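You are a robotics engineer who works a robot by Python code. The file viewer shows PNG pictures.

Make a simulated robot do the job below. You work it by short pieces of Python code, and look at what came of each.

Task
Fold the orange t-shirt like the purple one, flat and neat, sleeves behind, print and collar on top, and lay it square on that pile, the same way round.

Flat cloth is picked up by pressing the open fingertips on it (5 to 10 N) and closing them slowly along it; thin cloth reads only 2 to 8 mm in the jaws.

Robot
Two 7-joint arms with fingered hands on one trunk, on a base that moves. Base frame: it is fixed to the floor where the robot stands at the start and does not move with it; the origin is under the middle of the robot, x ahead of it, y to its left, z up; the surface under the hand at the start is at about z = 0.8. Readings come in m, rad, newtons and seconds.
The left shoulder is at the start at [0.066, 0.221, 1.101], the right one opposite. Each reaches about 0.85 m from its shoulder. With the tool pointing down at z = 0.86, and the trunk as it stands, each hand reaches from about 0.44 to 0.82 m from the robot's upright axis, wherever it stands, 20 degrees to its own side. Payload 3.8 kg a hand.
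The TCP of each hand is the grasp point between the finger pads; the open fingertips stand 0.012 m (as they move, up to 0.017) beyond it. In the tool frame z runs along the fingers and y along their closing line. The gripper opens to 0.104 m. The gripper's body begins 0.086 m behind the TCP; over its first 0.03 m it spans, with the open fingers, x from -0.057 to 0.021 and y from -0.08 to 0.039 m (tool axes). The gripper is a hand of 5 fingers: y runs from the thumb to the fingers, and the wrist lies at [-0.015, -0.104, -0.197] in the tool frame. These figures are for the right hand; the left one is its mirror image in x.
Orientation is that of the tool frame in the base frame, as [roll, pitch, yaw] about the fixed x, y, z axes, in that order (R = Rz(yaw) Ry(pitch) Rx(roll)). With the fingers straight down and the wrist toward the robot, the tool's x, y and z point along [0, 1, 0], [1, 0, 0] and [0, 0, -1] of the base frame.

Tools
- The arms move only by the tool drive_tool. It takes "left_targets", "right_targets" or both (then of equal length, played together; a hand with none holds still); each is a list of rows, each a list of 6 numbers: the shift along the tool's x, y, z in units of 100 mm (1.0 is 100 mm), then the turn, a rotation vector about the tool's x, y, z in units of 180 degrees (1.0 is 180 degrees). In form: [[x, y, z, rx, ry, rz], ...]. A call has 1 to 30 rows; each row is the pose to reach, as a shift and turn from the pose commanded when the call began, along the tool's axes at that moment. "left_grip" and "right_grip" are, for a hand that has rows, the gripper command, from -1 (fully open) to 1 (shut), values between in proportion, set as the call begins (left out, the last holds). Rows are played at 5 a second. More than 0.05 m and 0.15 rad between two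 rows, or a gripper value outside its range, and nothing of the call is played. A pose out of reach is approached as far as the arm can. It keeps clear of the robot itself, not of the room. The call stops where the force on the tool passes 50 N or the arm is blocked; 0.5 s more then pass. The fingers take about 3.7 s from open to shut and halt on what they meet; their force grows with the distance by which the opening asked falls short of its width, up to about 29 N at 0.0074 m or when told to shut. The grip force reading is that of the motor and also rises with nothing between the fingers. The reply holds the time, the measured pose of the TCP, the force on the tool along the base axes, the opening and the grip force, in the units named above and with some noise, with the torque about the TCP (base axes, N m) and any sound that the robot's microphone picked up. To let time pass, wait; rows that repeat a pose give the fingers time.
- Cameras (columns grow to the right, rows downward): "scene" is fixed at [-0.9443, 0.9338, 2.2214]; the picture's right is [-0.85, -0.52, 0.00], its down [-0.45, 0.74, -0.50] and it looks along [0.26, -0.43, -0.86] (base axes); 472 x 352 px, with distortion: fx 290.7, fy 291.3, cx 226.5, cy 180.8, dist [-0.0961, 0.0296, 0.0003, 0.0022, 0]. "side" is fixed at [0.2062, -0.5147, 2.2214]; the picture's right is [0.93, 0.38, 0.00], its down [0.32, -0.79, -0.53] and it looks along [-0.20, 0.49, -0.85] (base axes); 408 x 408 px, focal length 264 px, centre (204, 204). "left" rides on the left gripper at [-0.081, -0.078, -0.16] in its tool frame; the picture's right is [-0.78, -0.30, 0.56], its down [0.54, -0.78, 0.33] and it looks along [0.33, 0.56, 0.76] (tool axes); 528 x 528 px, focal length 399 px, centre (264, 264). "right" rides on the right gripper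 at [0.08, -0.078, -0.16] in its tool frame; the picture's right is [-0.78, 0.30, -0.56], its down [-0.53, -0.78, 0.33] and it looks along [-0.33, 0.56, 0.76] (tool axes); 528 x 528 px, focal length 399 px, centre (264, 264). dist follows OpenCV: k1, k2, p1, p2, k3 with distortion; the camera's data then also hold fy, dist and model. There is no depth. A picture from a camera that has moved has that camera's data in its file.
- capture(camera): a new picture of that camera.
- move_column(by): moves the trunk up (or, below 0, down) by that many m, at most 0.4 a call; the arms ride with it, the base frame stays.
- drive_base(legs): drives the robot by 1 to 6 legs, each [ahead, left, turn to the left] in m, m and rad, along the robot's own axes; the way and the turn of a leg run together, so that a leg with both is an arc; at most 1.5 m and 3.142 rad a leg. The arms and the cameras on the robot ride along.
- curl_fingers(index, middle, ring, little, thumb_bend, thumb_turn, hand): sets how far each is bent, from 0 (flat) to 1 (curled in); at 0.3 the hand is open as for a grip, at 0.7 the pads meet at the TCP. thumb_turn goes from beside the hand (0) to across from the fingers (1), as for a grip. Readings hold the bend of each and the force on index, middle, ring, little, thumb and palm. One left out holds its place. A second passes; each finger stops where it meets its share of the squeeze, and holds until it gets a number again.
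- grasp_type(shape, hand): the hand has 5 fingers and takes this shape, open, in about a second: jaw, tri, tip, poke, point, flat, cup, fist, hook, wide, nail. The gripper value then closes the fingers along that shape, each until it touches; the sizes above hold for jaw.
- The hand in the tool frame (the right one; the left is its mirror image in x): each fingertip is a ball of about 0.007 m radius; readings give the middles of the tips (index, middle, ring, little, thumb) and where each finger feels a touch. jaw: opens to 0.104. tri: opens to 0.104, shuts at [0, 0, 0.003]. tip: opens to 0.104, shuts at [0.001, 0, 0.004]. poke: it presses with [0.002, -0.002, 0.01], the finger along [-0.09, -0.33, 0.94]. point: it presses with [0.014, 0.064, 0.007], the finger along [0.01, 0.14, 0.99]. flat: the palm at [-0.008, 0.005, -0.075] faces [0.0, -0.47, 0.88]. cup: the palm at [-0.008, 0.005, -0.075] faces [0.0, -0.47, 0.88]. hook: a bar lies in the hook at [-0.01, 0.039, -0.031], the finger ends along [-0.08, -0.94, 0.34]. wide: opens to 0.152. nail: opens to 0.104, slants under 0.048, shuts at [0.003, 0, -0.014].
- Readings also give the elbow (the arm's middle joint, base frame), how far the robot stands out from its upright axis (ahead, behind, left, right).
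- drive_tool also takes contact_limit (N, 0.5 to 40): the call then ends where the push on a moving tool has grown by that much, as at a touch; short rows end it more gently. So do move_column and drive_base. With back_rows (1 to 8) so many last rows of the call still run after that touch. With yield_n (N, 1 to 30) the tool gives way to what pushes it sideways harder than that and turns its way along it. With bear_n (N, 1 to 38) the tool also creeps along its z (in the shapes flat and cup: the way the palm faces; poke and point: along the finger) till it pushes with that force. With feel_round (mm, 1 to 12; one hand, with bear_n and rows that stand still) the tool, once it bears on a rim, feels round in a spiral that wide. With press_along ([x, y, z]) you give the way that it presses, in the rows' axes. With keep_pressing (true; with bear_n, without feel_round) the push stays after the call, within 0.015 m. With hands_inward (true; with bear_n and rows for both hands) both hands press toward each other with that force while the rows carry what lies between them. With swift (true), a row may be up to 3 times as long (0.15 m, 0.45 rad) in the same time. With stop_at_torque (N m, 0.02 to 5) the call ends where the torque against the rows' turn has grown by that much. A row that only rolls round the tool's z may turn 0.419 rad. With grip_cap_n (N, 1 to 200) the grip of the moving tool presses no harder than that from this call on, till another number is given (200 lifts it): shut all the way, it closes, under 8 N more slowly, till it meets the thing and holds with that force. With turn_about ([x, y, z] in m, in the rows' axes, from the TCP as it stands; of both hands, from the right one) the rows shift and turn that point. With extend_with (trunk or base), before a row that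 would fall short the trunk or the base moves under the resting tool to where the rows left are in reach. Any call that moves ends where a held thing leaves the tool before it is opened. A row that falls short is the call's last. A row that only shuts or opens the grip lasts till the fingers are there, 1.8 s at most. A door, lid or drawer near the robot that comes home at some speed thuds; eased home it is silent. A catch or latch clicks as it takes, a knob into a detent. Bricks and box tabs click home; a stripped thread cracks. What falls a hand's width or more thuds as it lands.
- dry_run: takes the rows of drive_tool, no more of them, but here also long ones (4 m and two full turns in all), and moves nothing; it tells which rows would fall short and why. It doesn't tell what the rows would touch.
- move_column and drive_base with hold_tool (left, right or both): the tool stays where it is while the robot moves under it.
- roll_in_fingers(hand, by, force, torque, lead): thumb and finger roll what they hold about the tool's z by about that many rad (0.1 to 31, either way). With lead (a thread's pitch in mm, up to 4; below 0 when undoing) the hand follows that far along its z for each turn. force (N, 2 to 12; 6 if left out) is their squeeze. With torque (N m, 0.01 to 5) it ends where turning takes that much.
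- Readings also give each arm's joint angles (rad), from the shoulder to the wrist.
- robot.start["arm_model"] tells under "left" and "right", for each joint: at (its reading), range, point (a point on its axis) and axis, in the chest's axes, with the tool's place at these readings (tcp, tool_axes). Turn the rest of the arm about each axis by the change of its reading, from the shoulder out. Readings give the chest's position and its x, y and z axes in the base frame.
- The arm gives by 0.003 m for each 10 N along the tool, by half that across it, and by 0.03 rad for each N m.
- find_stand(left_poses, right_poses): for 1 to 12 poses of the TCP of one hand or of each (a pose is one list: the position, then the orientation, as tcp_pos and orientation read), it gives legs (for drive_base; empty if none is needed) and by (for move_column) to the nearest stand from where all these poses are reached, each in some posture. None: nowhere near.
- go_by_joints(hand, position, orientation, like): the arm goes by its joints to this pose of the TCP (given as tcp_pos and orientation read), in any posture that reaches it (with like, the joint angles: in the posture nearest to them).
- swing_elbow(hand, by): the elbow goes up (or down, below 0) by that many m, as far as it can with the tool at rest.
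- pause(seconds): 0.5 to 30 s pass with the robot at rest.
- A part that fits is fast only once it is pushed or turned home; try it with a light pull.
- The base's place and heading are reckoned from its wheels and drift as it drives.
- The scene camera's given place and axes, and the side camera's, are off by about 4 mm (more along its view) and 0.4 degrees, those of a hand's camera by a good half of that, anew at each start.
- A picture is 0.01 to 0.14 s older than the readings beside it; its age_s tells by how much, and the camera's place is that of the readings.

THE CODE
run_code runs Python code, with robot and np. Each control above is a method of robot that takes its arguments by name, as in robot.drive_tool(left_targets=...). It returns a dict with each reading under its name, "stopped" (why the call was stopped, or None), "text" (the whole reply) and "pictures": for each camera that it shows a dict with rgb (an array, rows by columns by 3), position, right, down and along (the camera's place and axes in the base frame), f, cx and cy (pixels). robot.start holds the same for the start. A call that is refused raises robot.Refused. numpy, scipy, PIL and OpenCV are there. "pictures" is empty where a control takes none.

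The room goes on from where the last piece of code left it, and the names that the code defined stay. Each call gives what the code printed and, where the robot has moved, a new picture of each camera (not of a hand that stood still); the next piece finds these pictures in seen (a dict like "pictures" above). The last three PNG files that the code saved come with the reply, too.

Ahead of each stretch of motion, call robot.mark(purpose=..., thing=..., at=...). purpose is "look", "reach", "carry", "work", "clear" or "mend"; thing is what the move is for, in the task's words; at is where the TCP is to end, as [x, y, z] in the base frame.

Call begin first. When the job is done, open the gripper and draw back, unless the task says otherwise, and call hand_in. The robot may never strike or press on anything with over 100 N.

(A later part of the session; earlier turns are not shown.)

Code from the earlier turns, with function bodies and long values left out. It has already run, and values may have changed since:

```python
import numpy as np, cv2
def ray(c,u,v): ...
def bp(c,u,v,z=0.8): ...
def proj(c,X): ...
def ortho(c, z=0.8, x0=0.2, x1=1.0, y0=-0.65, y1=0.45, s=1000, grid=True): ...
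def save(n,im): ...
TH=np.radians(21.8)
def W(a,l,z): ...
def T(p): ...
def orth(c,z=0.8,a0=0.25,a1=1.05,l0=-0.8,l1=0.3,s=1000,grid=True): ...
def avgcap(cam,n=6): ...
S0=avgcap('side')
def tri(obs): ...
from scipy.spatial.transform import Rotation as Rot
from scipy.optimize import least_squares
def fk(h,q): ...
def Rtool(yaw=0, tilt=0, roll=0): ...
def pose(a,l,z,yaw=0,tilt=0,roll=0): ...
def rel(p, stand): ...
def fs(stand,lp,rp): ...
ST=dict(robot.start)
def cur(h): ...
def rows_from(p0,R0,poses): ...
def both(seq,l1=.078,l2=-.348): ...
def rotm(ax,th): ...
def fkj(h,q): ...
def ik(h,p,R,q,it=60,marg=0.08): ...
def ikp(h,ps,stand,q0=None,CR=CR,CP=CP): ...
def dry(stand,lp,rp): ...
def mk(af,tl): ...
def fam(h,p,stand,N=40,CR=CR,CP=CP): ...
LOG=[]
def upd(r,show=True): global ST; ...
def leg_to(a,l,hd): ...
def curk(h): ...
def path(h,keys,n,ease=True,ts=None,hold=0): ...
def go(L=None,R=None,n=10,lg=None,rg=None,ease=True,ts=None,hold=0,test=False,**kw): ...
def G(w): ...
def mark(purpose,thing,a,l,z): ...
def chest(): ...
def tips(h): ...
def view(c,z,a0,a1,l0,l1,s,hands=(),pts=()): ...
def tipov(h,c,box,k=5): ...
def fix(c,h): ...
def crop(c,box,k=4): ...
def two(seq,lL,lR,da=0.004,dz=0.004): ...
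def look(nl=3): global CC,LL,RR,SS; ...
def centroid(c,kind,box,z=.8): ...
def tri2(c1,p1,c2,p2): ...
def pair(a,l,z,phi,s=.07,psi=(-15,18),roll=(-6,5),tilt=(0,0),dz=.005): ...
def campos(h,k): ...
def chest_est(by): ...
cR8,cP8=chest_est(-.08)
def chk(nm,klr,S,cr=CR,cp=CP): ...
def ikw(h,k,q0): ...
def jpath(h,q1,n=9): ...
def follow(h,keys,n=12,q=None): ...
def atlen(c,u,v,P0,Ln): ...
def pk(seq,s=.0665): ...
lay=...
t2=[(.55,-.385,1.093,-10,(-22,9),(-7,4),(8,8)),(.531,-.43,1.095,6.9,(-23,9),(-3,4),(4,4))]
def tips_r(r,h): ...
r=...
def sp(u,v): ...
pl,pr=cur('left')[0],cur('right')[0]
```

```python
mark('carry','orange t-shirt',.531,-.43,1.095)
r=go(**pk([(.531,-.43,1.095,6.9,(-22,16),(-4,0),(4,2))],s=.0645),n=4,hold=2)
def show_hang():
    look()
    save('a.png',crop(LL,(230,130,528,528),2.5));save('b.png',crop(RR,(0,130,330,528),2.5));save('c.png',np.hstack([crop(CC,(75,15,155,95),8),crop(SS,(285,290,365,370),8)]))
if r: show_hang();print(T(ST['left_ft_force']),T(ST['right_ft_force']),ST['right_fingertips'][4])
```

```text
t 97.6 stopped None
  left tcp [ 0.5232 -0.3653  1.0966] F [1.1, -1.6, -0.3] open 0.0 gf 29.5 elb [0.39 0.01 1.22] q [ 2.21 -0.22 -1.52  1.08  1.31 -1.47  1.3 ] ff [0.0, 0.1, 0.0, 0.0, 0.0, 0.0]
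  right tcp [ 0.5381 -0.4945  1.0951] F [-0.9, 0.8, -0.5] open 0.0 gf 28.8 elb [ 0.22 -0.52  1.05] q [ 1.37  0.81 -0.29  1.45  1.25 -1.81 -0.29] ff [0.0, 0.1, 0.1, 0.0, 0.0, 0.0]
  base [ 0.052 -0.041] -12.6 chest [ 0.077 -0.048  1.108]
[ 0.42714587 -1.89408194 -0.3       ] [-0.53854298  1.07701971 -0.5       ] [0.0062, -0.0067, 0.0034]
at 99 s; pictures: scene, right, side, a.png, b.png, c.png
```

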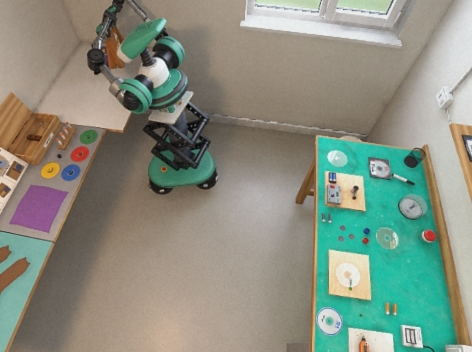

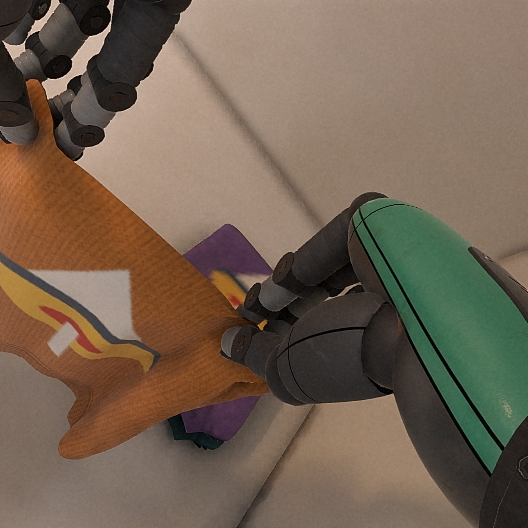

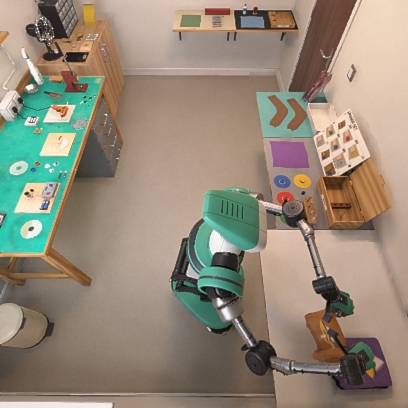

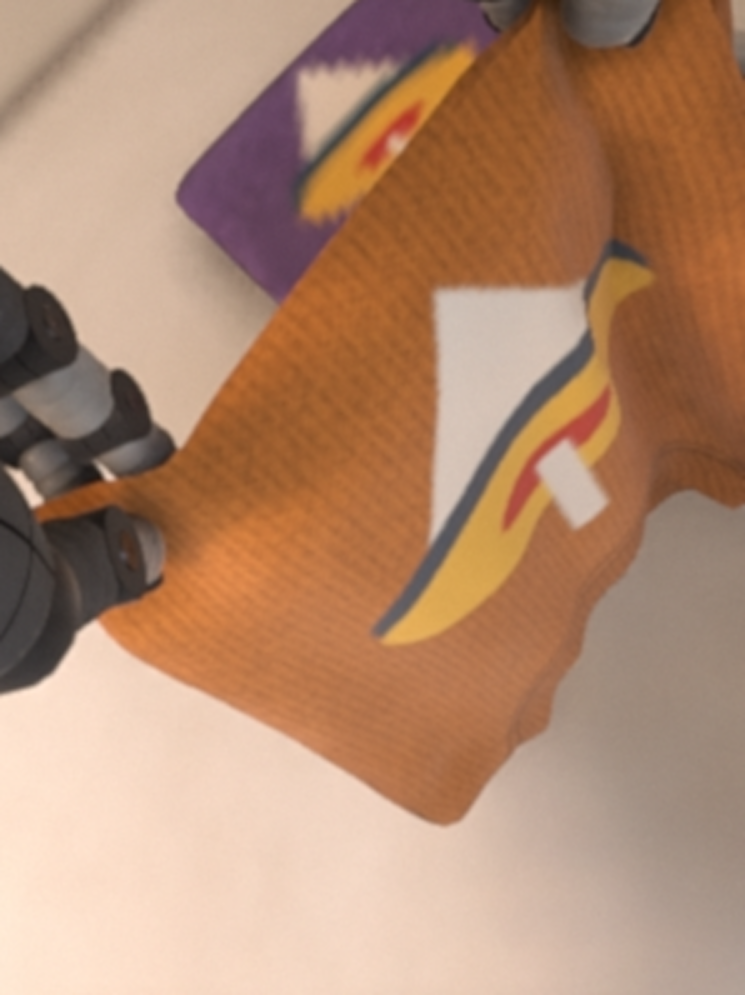

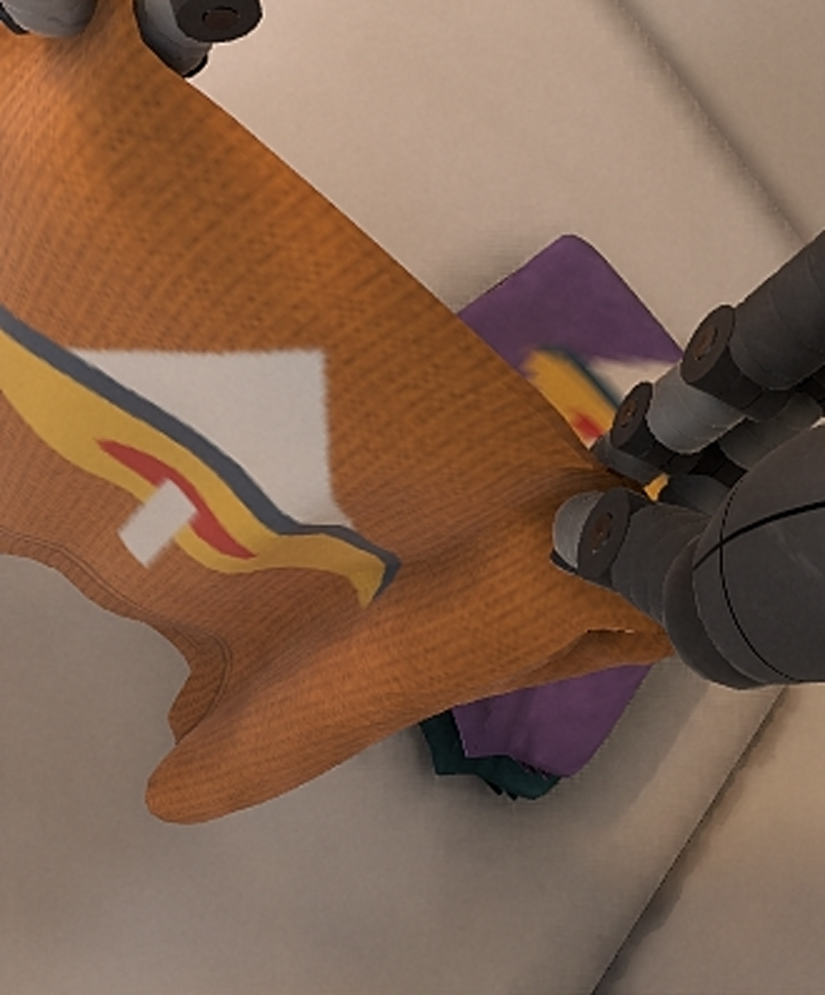

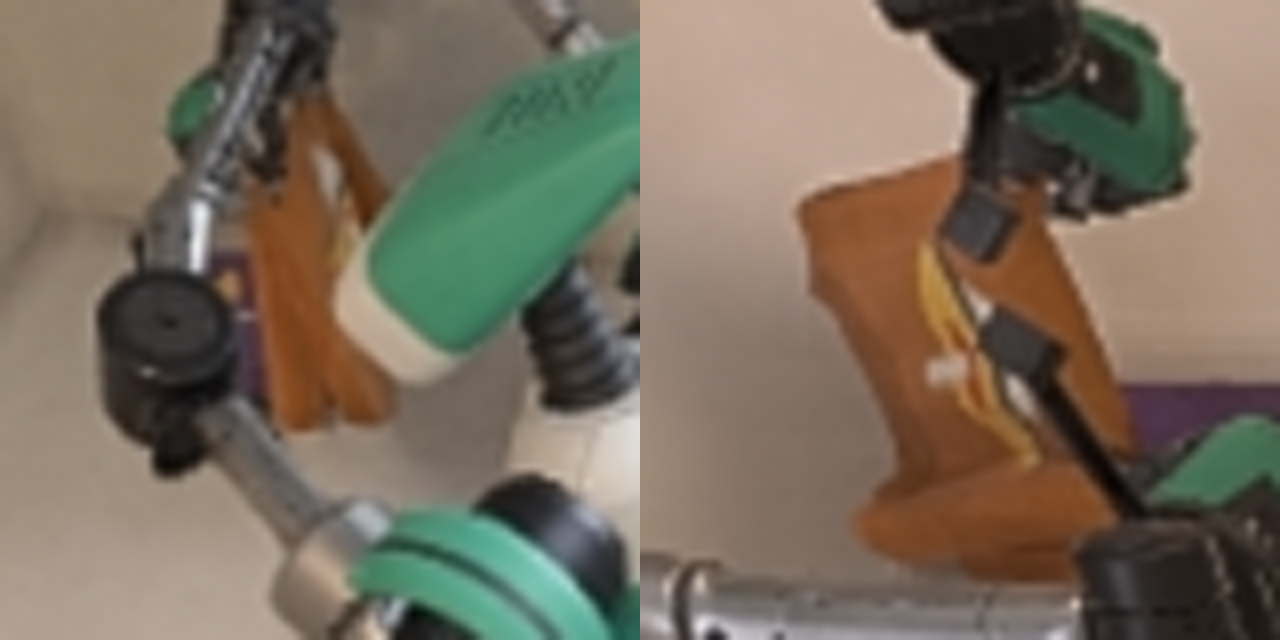

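```python
cR,cP=chest();p,R,pts,_=fkj('right',np.array(ST['right_joint angles']))
print([T(cR@x+cP).round(3) for x in pts[3:]])
save('a.png',orth(SS,z=1.27,a0=.1,a1=.62,l0=-.66,l1=-.3,s=2000))
save('b.png',view(RR,.795,.4,1.05,-.78,-.4,1500))
```

```text
[array([ 0.221, -0.517,  1.048]), array([ 0.3  , -0.545,  1.118]), array([ 0.442, -0.551,  1.29 ]), array([ 0.474, -0.538,  1.247])]
at 99 s; pictures: a.png, b.png
```

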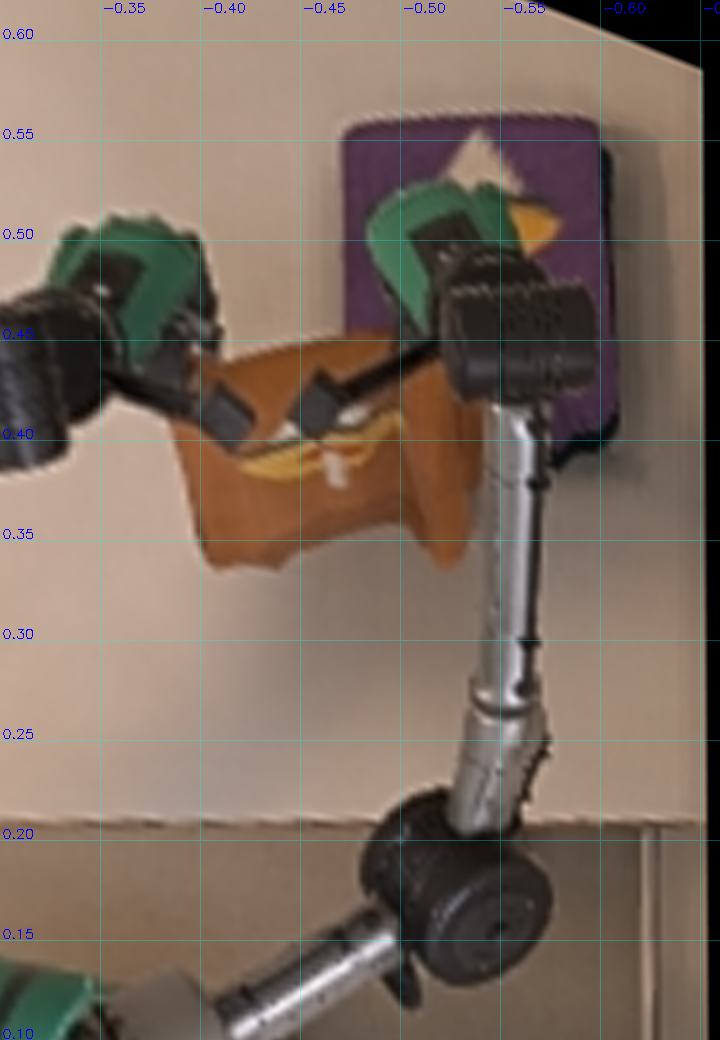

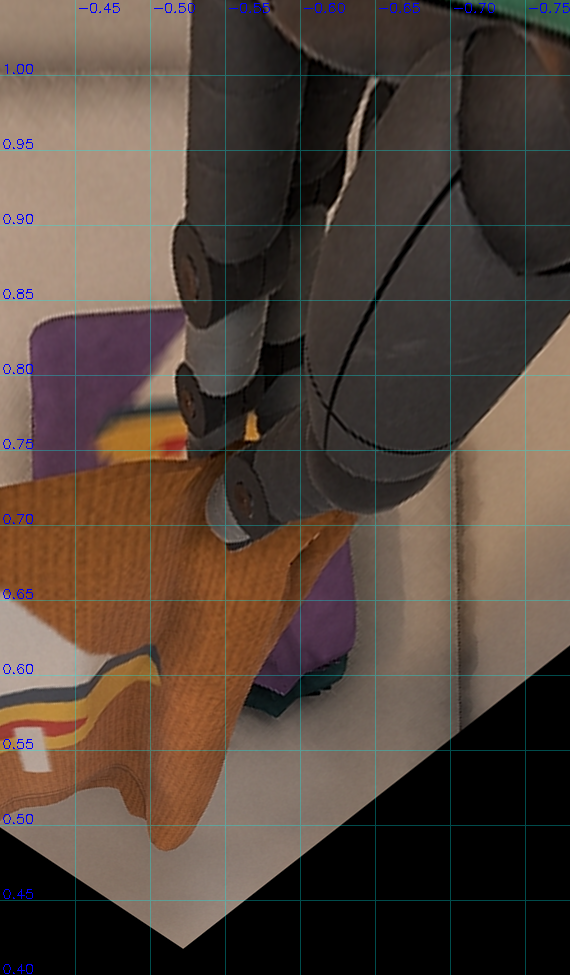

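```python
mark('carry','orange t-shirt',.49,-.53,1.095)
upd(robot.drive_base(legs=[leg_to(0.052,-0.098,-18)]))
look()
save('a.png',view(RR,.822,.5,.95,-.76,-.36,2000));save('b.png',view(LL,.826,.5,.95,-.76,-.36,2000));save('c.png',orth(SS,z=1.27,a0=.1,a1=.62,l0=-.68,l1=-.3,s=2000))
print(curk('left').round(3),curk('right').round(3))
```

```text
t 100.5 stopped None
  left tcp [ 0.4923 -0.4625  1.0974] F [0.8, -1.3, 0.0] open 0.0 gf 29.1 elb [ 0.39 -0.07  1.22] q [ 2.21 -0.22 -1.52  1.08  1.31 -1.47  1.3 ] ff [0.0, 0.0, 0.1, 0.0, 0.0, 0.1]
  right tcp [ 0.4953 -0.5923  1.0963] F [-0.8, 0.8, -0.4] open 0.0 gf 28.9 elb [ 0.18 -0.59  1.05] q [ 1.38  0.81 -0.29  1.45  1.25 -1.82 -0.29] ff [0.0, 0.0, 0.1, 0.0, 0.0, 0.0]
  base [ 0.053 -0.097] -18.0 chest [ 0.077 -0.106  1.109]
[  0.492  -0.463   1.097 -20.642   3.987  -3.724] [ 0.495 -0.592  1.096 17.688  1.696 -0.115]
at 103 s; pictures: scene, right, left, side, a.png, b.png, c.png
```

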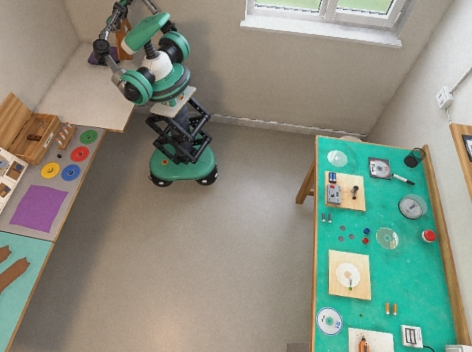

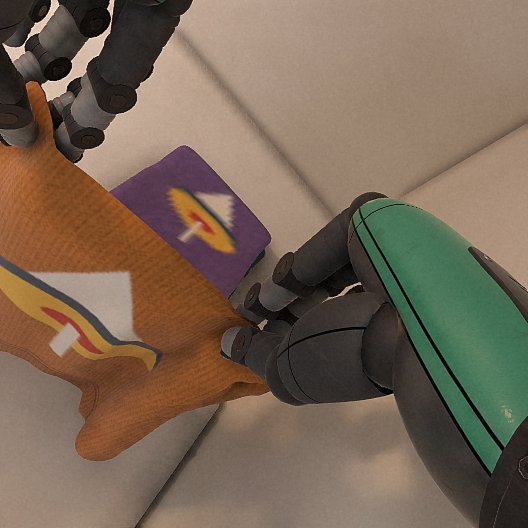

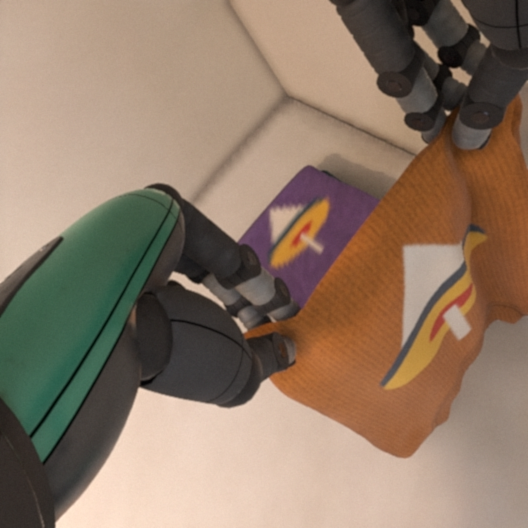

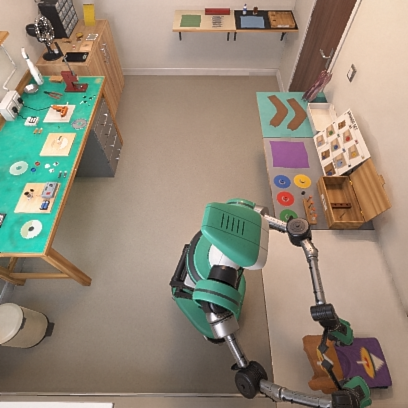

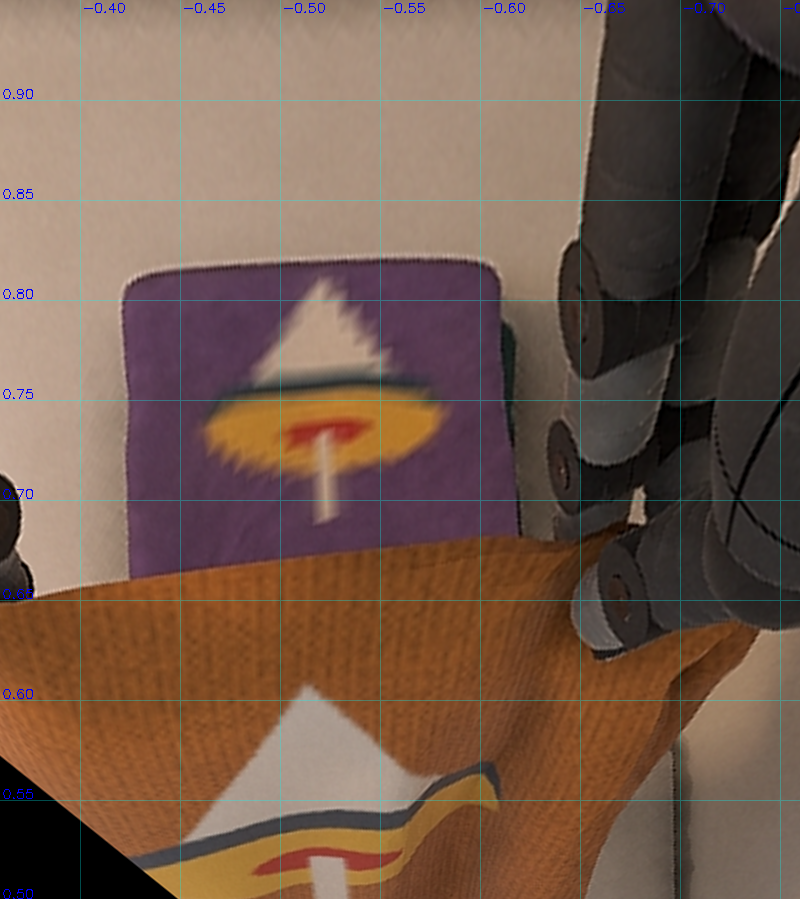

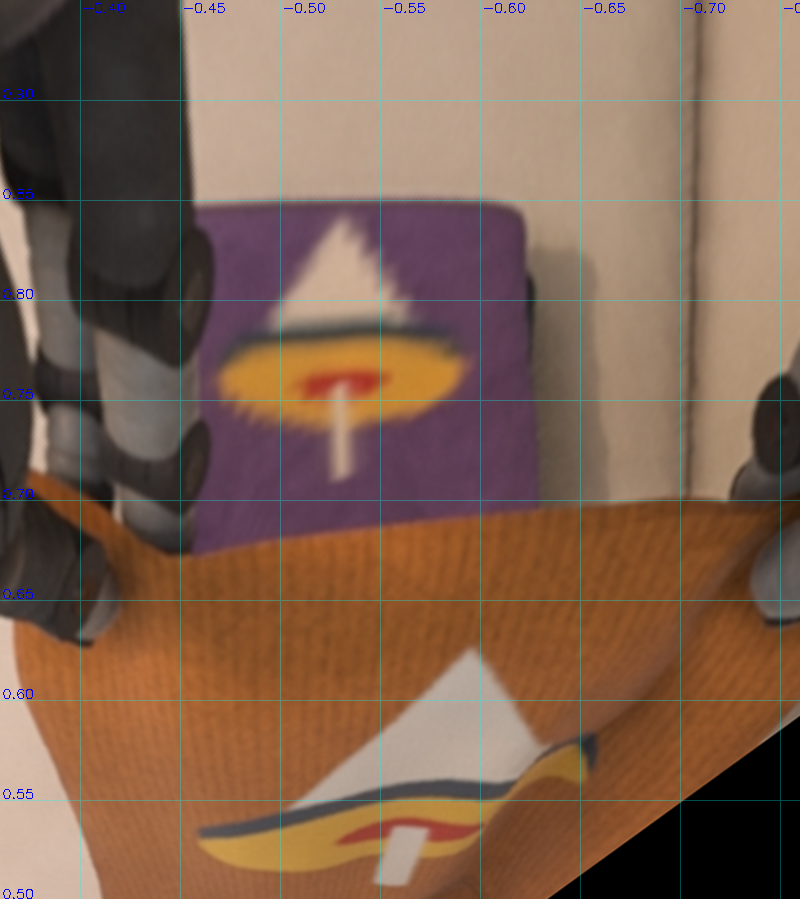

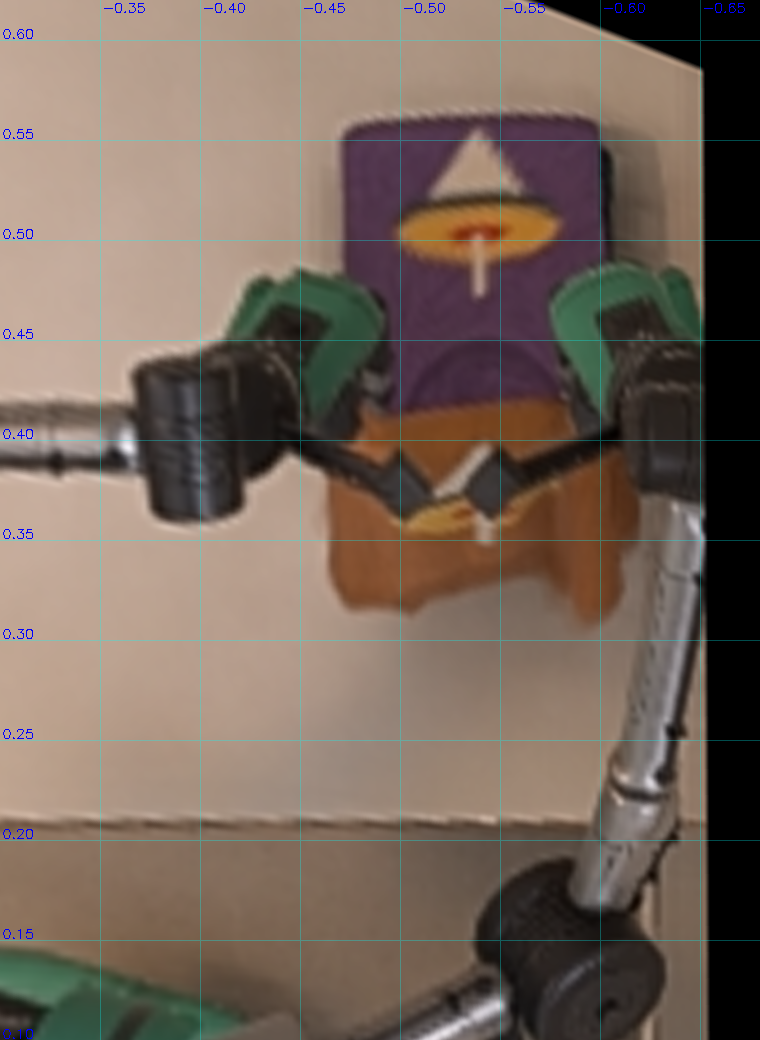

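```python
save('a.png',np.hstack([tipov('left',RR,(0,0,200,220),3),tipov('right',LL,(328,0,528,220),3)]))
save('b.png',np.hstack([crop(CC,(85,10,165,90),8),crop(SS,(285,320,365,400),8)]))
save('c.png',np.hstack([crop(RR,(0,250,280,490),2.4),crop(LL,(248,250,528,490),2.4)]))
for nm,obs in {'tip':[(RR,231,199),(LL,271,208)],'tipRS':[(RR,231,199),(S0,383.6,361.6)],'tipLS':[(LL,271,208),(S0,383.6,361.6)]}.items():
    X,e=tri(obs);print(nm,T(X).round(3),e)
```

```text
tip [ 0.684 -0.525  0.961] [array([ 3.2, -9.2]), array([9.1, 2.1])]
tipRS [ 0.838 -0.527  0.789] [array([1.6, 1.6]), array([-0.3, -0.9])]
tipLS [ 0.789 -0.53   0.874] [array([ 0.9, -0.6]), array([ 0. , -0.4])]
at 103 s; pictures: a.png, b.png, c.png
```

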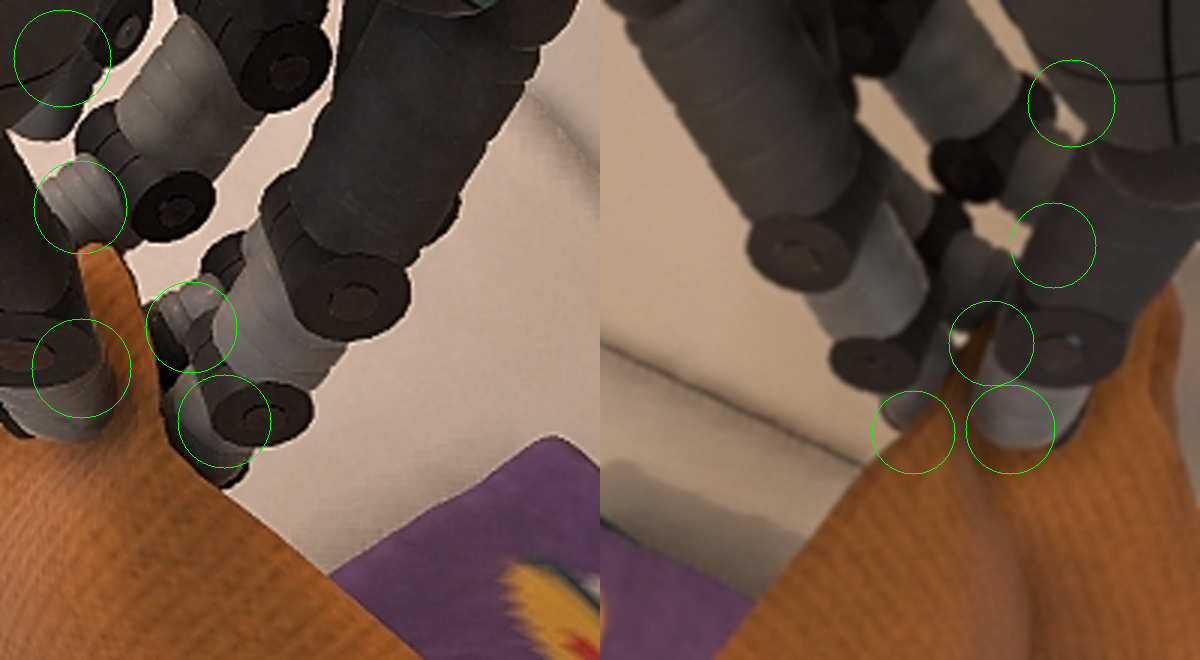

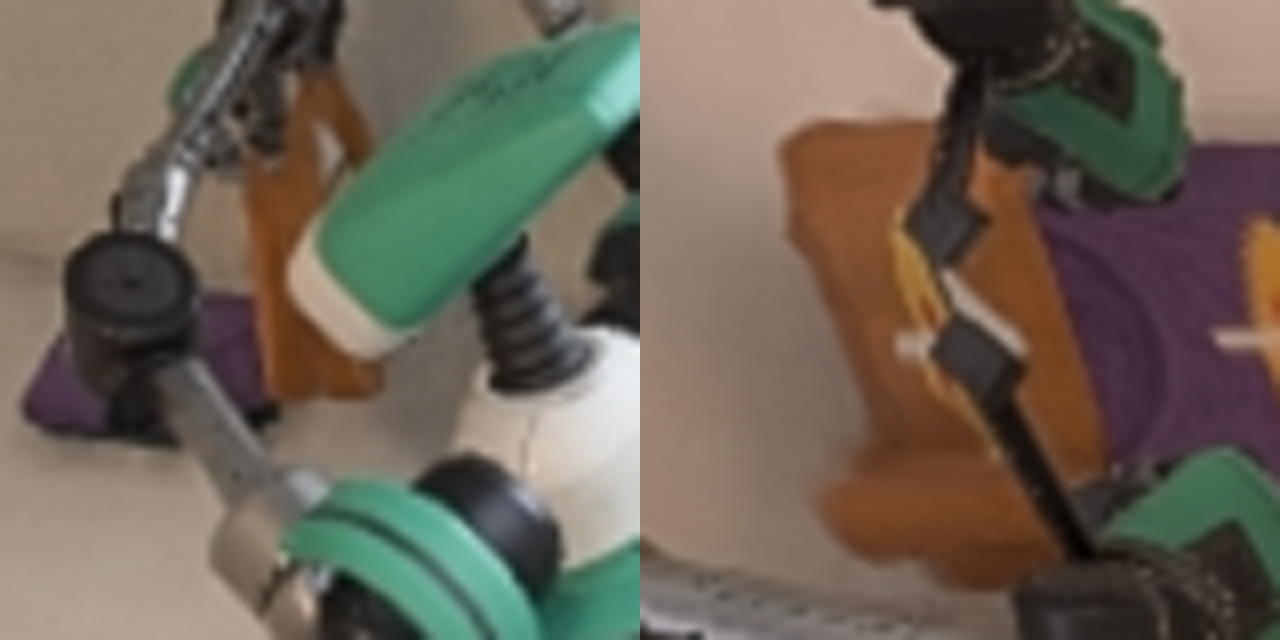

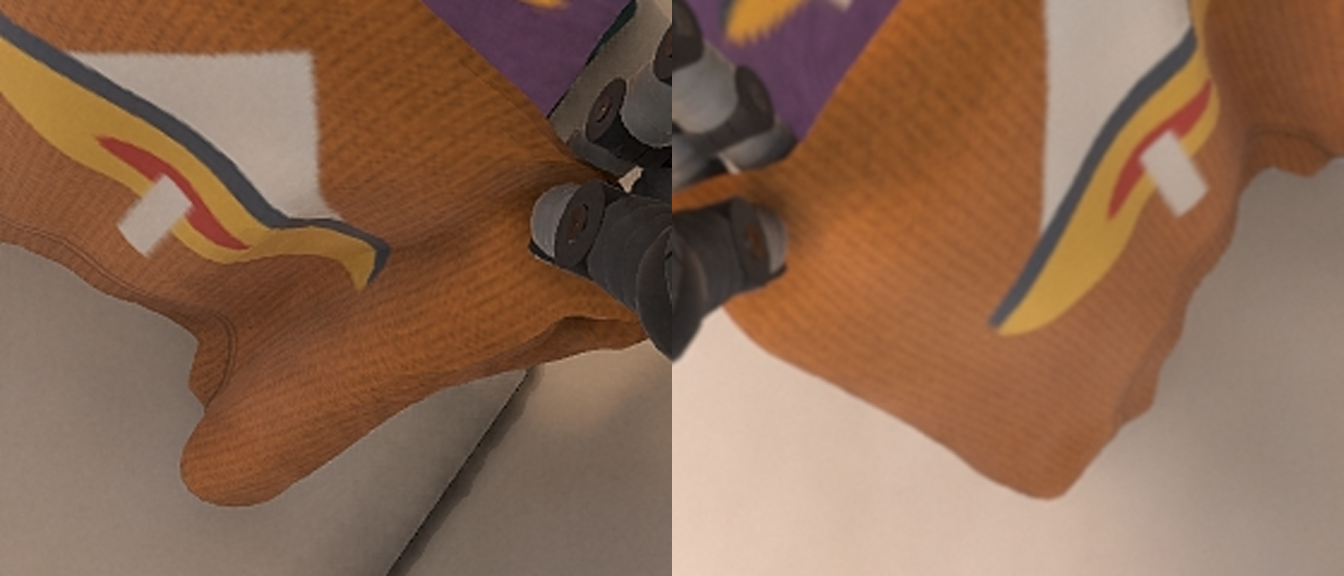

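```python
S_a=robot.capture(camera='side')['pictures']['side'];R_a=robot.capture(camera='right')['pictures']['right']
upd(robot.pause(seconds=1.0))
look()
save('b.png',np.hstack([crop(S_a,(285,320,365,400),8),crop(SS,(285,320,365,400),8)]))
save('c.png',np.hstack([crop(R_a,(0,250,280,490),2.4),crop(RR,(0,250,280,490),2.4)]))
```

```text
t 104.2 stopped None
  left tcp [ 0.4919 -0.4642  1.0968] F [0.6, -1.3, -0.5] open 0.0 gf 29.0 elb [ 0.39 -0.07  1.22] q [ 2.21 -0.22 -1.52  1.08  1.31 -1.47  1.3 ] ff [0.1, 0.0, 0.0, 0.0, 0.0, 0.0]
  right tcp [ 0.4951 -0.5938  1.0954] F [-0.6, 1.0, -0.5] open 0.0 gf 29.3 elb [ 0.18 -0.59  1.05] q [ 1.38  0.81 -0.29  1.45  1.25 -1.82 -0.29] ff [0.1, 0.0, 0.0, 0.1, 0.1, 0.0]
  base [ 0.053 -0.097] -18.0 chest [ 0.077 -0.107  1.109]
at 104 s; pictures: scene, side, b.png, c.png
```

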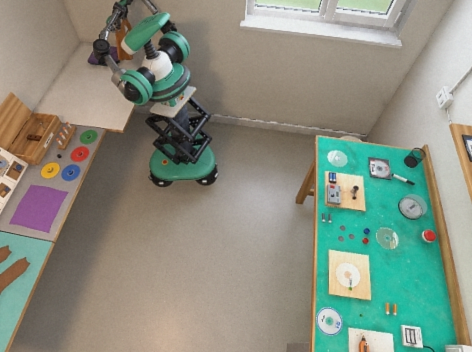

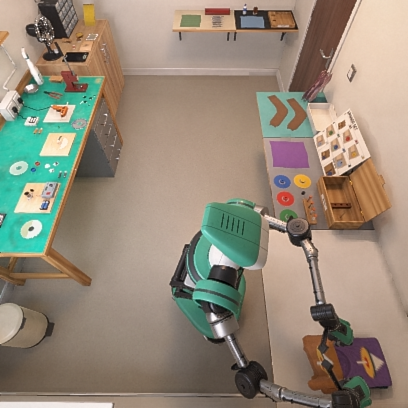

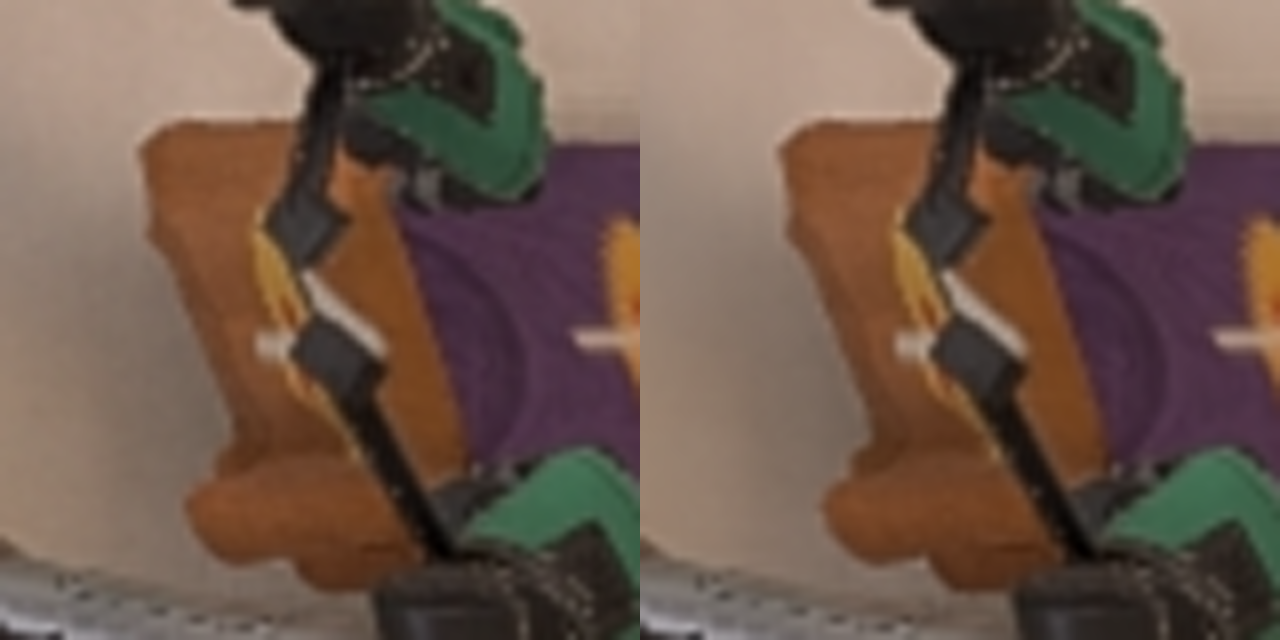

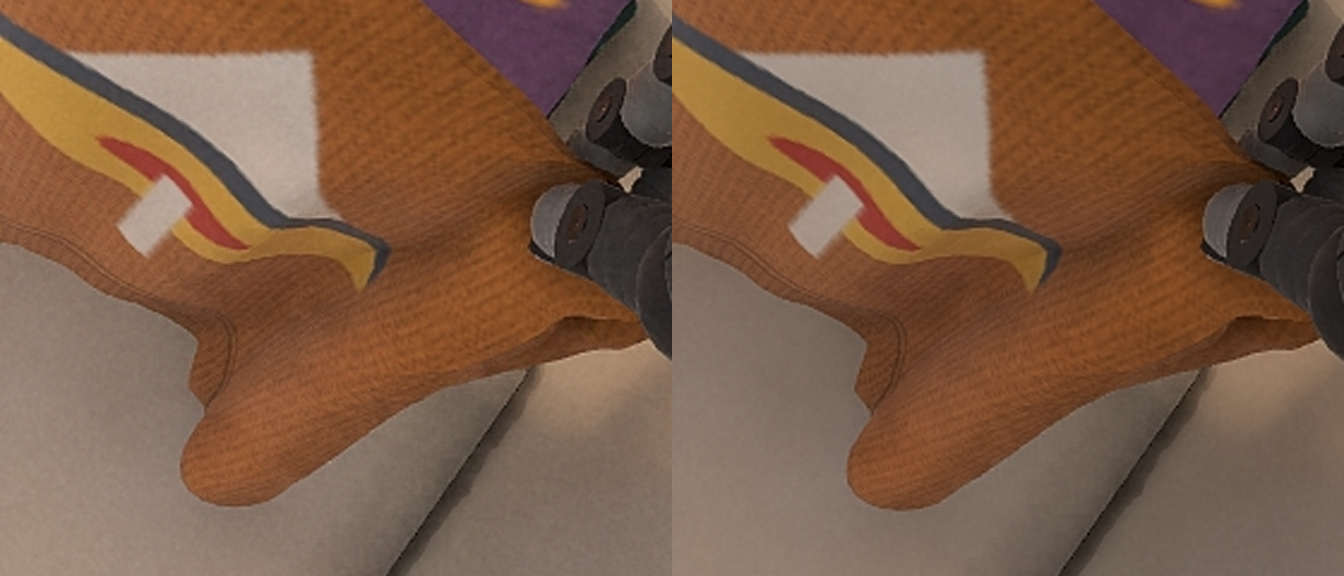

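```python
mark('carry','orange t-shirt',.495,-.53,1.018)
upd(robot.move_column(by=-0.078))
print(ST['chest axes'],ST['chest position'],ST['stands out'],ST['trunk travel left (down, up)'])
print(curk('left').round(3),curk('right').round(3))
look()
save('a.png',crop(CC,(70,0,240,200),5))
save('b.png',np.hstack([crop(CC,(85,15,165,95),8),crop(SS,(285,320,365,400),8)]))
```

```text
t 105.7 stopped None
  left tcp [ 0.4905 -0.4631  1.0216] F [0.6, -1.3, -0.5] open 0.0 gf 29.4 elb [ 0.43 -0.12  1.04] q [ 1.93 -0.36 -0.96  1.18  0.62 -1.87  1.14] ff [0.0, 0.1, 0.1, 0.0, 0.1, 0.0]
  right tcp [ 0.4937 -0.5932  1.0205] F [-0.2, 1.0, -0.9] open 0.0 gf 28.9 elb [ 0.2  -0.6   0.95] q [ 1.45  0.82 -0.18  1.57  1.27 -1.9  -0.23] ff [0.1, 0.1, 0.0, 0.0, 0.0, 0.0]
  base [ 0.053 -0.097] -18.0 chest [ 0.109 -0.117  1.022]
[[0.9479, 0.0669, -0.3115], [-0.0704, 0.9975, -0.0001], [0.3107, 0.022, 0.9502]] [0.1446, -0.068, 1.0221] [0.62, 0.39, 0.35, 0.5] [-0.106, 0.351]
[  0.491  -0.463   1.022 -20.528   3.93   -3.724] [ 0.494 -0.593  1.02  17.574  1.982 -0.172]
at 107 s; pictures: scene, right, left, side, a.png, b.png
```

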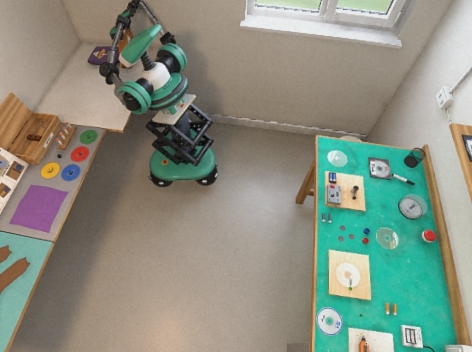

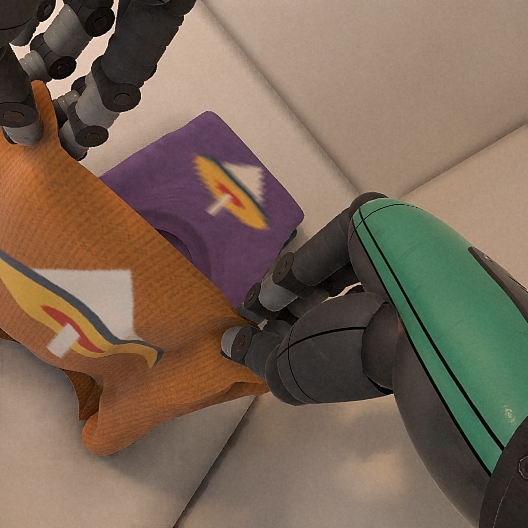

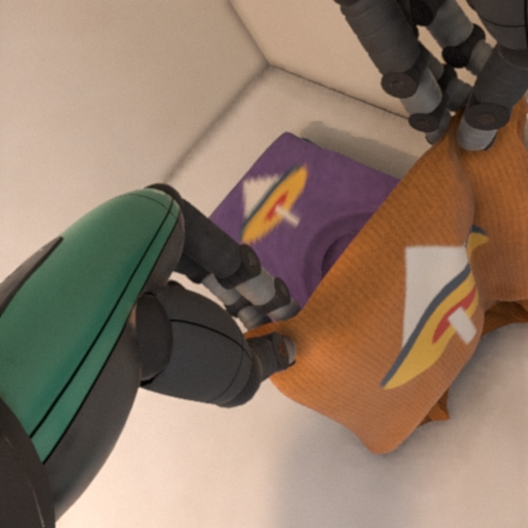

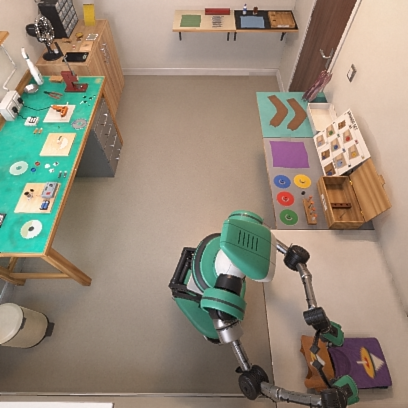

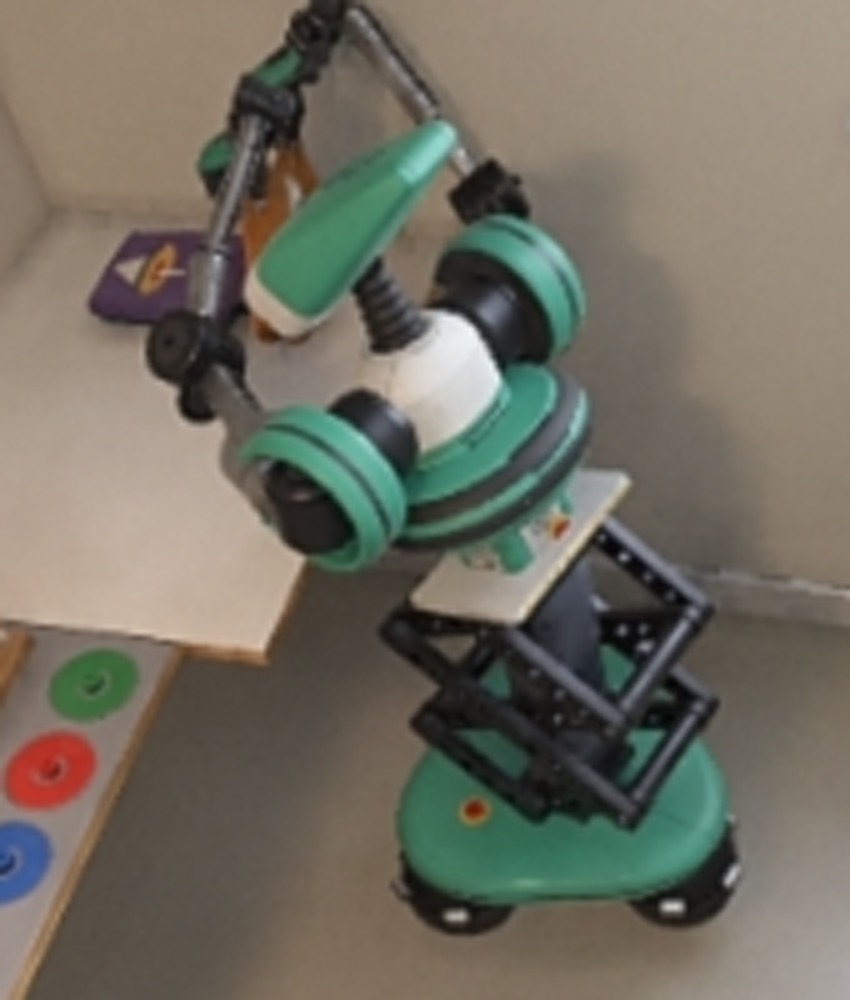

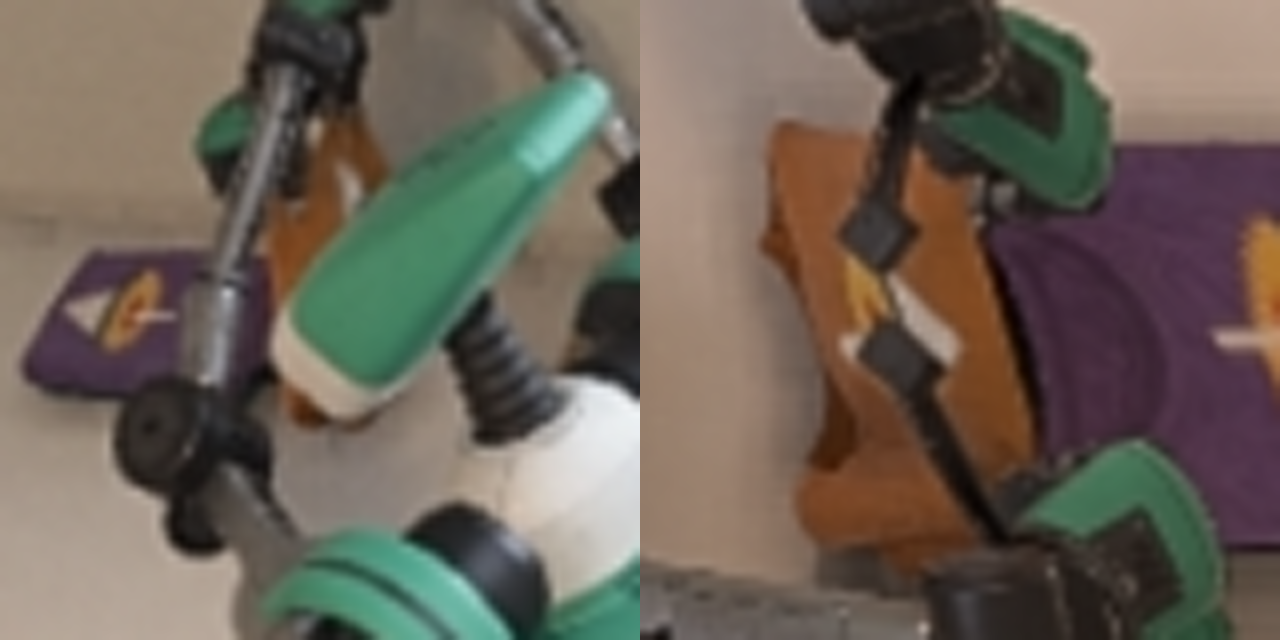

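```python
b=ST['robot x, y, heading'];Rb=Rot.from_euler('z',b[2]);Pb=np.array([b[0],b[1],0])
def cp(u,v): return np.array([70+u/5-.4,v/5-.4])
def tobase(X): return Rb.inv().apply(X-Pb)
for nm,(p1,p2,p3) in {'plate':((522,622),(630,478),(410,603)),'pivot':((622,735),(712,608),(382,632)),'pivot2':((632,825),(718,703),(412,728))}.items():
    f=lambda v: np.r_[np.array(proj(CC,Pb+Rb.apply([v[0],v[1],v[2]])))-cp(*p1),np.array(proj(CC,Pb+Rb.apply([v[0],-v[1],v[2]])))-cp(*p2)]
    s=least_squares(f,[-.1,.1,.7]);print(nm,s.x.round(3),s.fun.round(1),'front',tobase(bp(CC,*cp(*p3),s.x[2])).round(3),T(bp(CC,*cp(*p3),s.x[2])).round(3))
print('table corner',T(bp(CC,*cp(266,653),.8)).round(3))
save('a.png',crop(SS,(160,190,300,370),6))
save('b.png',crop(CC,(115,60,215,140),10))
```

```text
plate [-0.1    0.139  0.834] [-0.5 -0.4  0.5  0.4] front [0.041 0.179 0.834] [0.147 0.06  0.834]
pivot [-0.223  0.126  0.654] [-0.1 -0.1  0.1  0.1] front [0.176 0.126 0.654] [ 0.259 -0.031  0.654]
pivot2 [-0.219  0.129  0.434] [ 0.2  0.1 -0.2 -0.1] front [0.178 0.131 0.434] [ 0.263 -0.028  0.434]
table corner [0.325 0.141 0.8  ]
at 107 s; pictures: a.png, b.png
```

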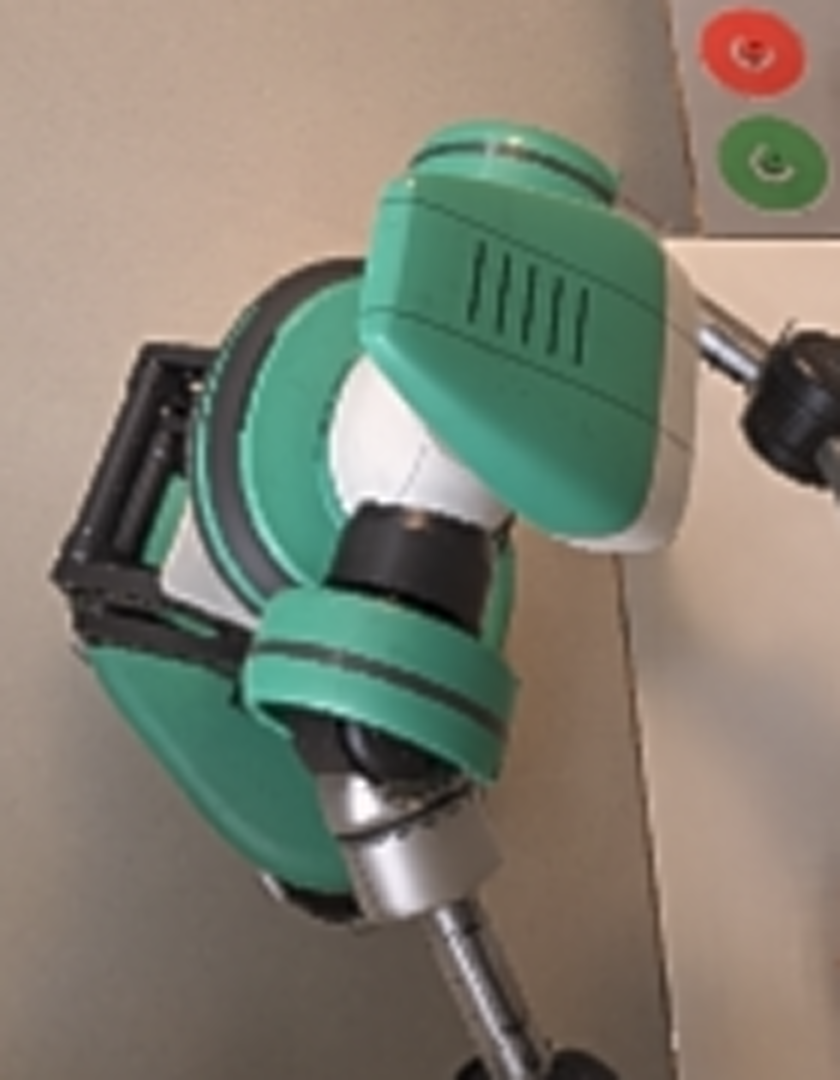

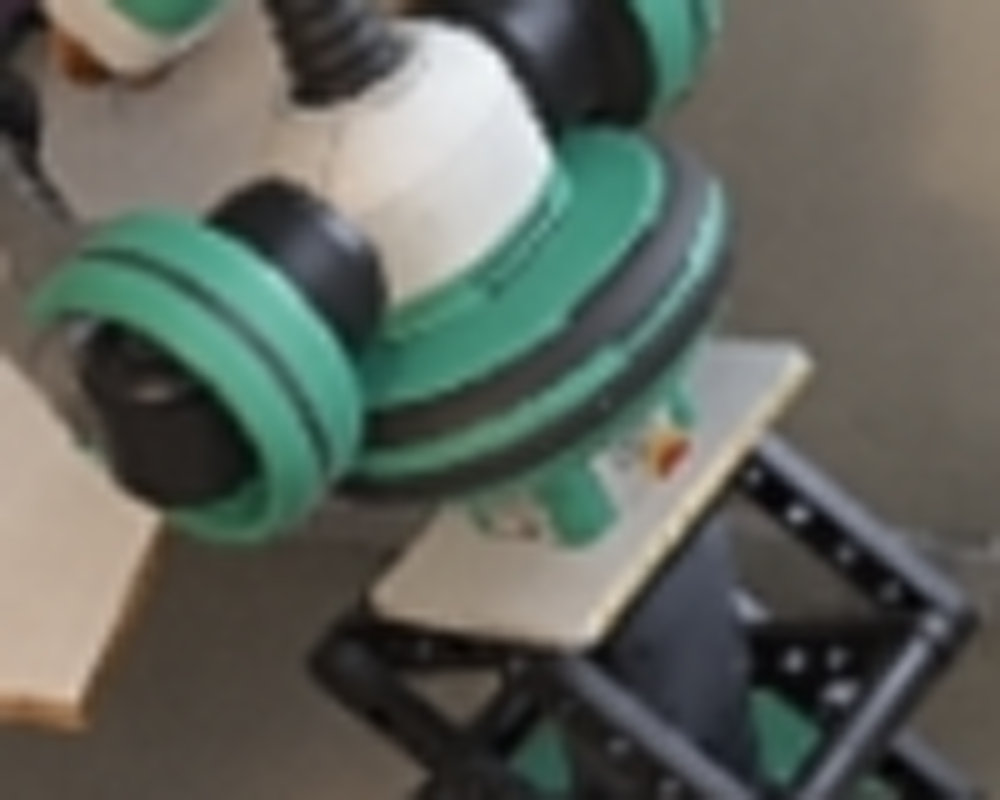

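```python
lay=[(.665,-.528,.985,1.5,(-22,15),(-5,0),(3,2)),(.725,-.527,.94,1.5,(-22,13),(-7,0),(2,2)),(.77,-.526,.895,1.5,(-22,10),(-10,0),(2,2)),(.808,-.525,.852,1.5,(-21,7),(-14,0),(2,2)),(.825,-.525,.856,1.5,(-21,5),(-16,0),(5,5)),(.825,-.525,.9,1.5,(-21,0),(-18,0),(10,10))]
K=pk(lay,s=.0645)
for D in(.07,.085,.1,.11):
    sh=lambda k:pose(k[0]-D,*k[1:])
    print(D,' || '.join(x[:150] for x in dry(None,[sh(k) for k in K['L']],[sh(k) for k in K['R']]).split(' | ')))
save('a.png',view(RR,.822,.5,.95,-.76,-.36,2000));save('b.png',view(LL,.835,.5,.95,-.76,-.36,2000))
```

```text
0.07 left hand would fall short: row 4, 5 (row 4: joint 2 at its end (1 is at the shoulder); short by 0.011 m and 0.017 rad; another posture of the arm rea || right hand would fall short: row 5 (row 5: the arm is stretched; short by 0.01 m and 0.035 rad; another posture of the arm reaches the last pose; with
0.085 every row is in reach
0.1 every row is in reach
0.11 every row is in reach
at 107 s; pictures: scene, side, a.png, b.png
```

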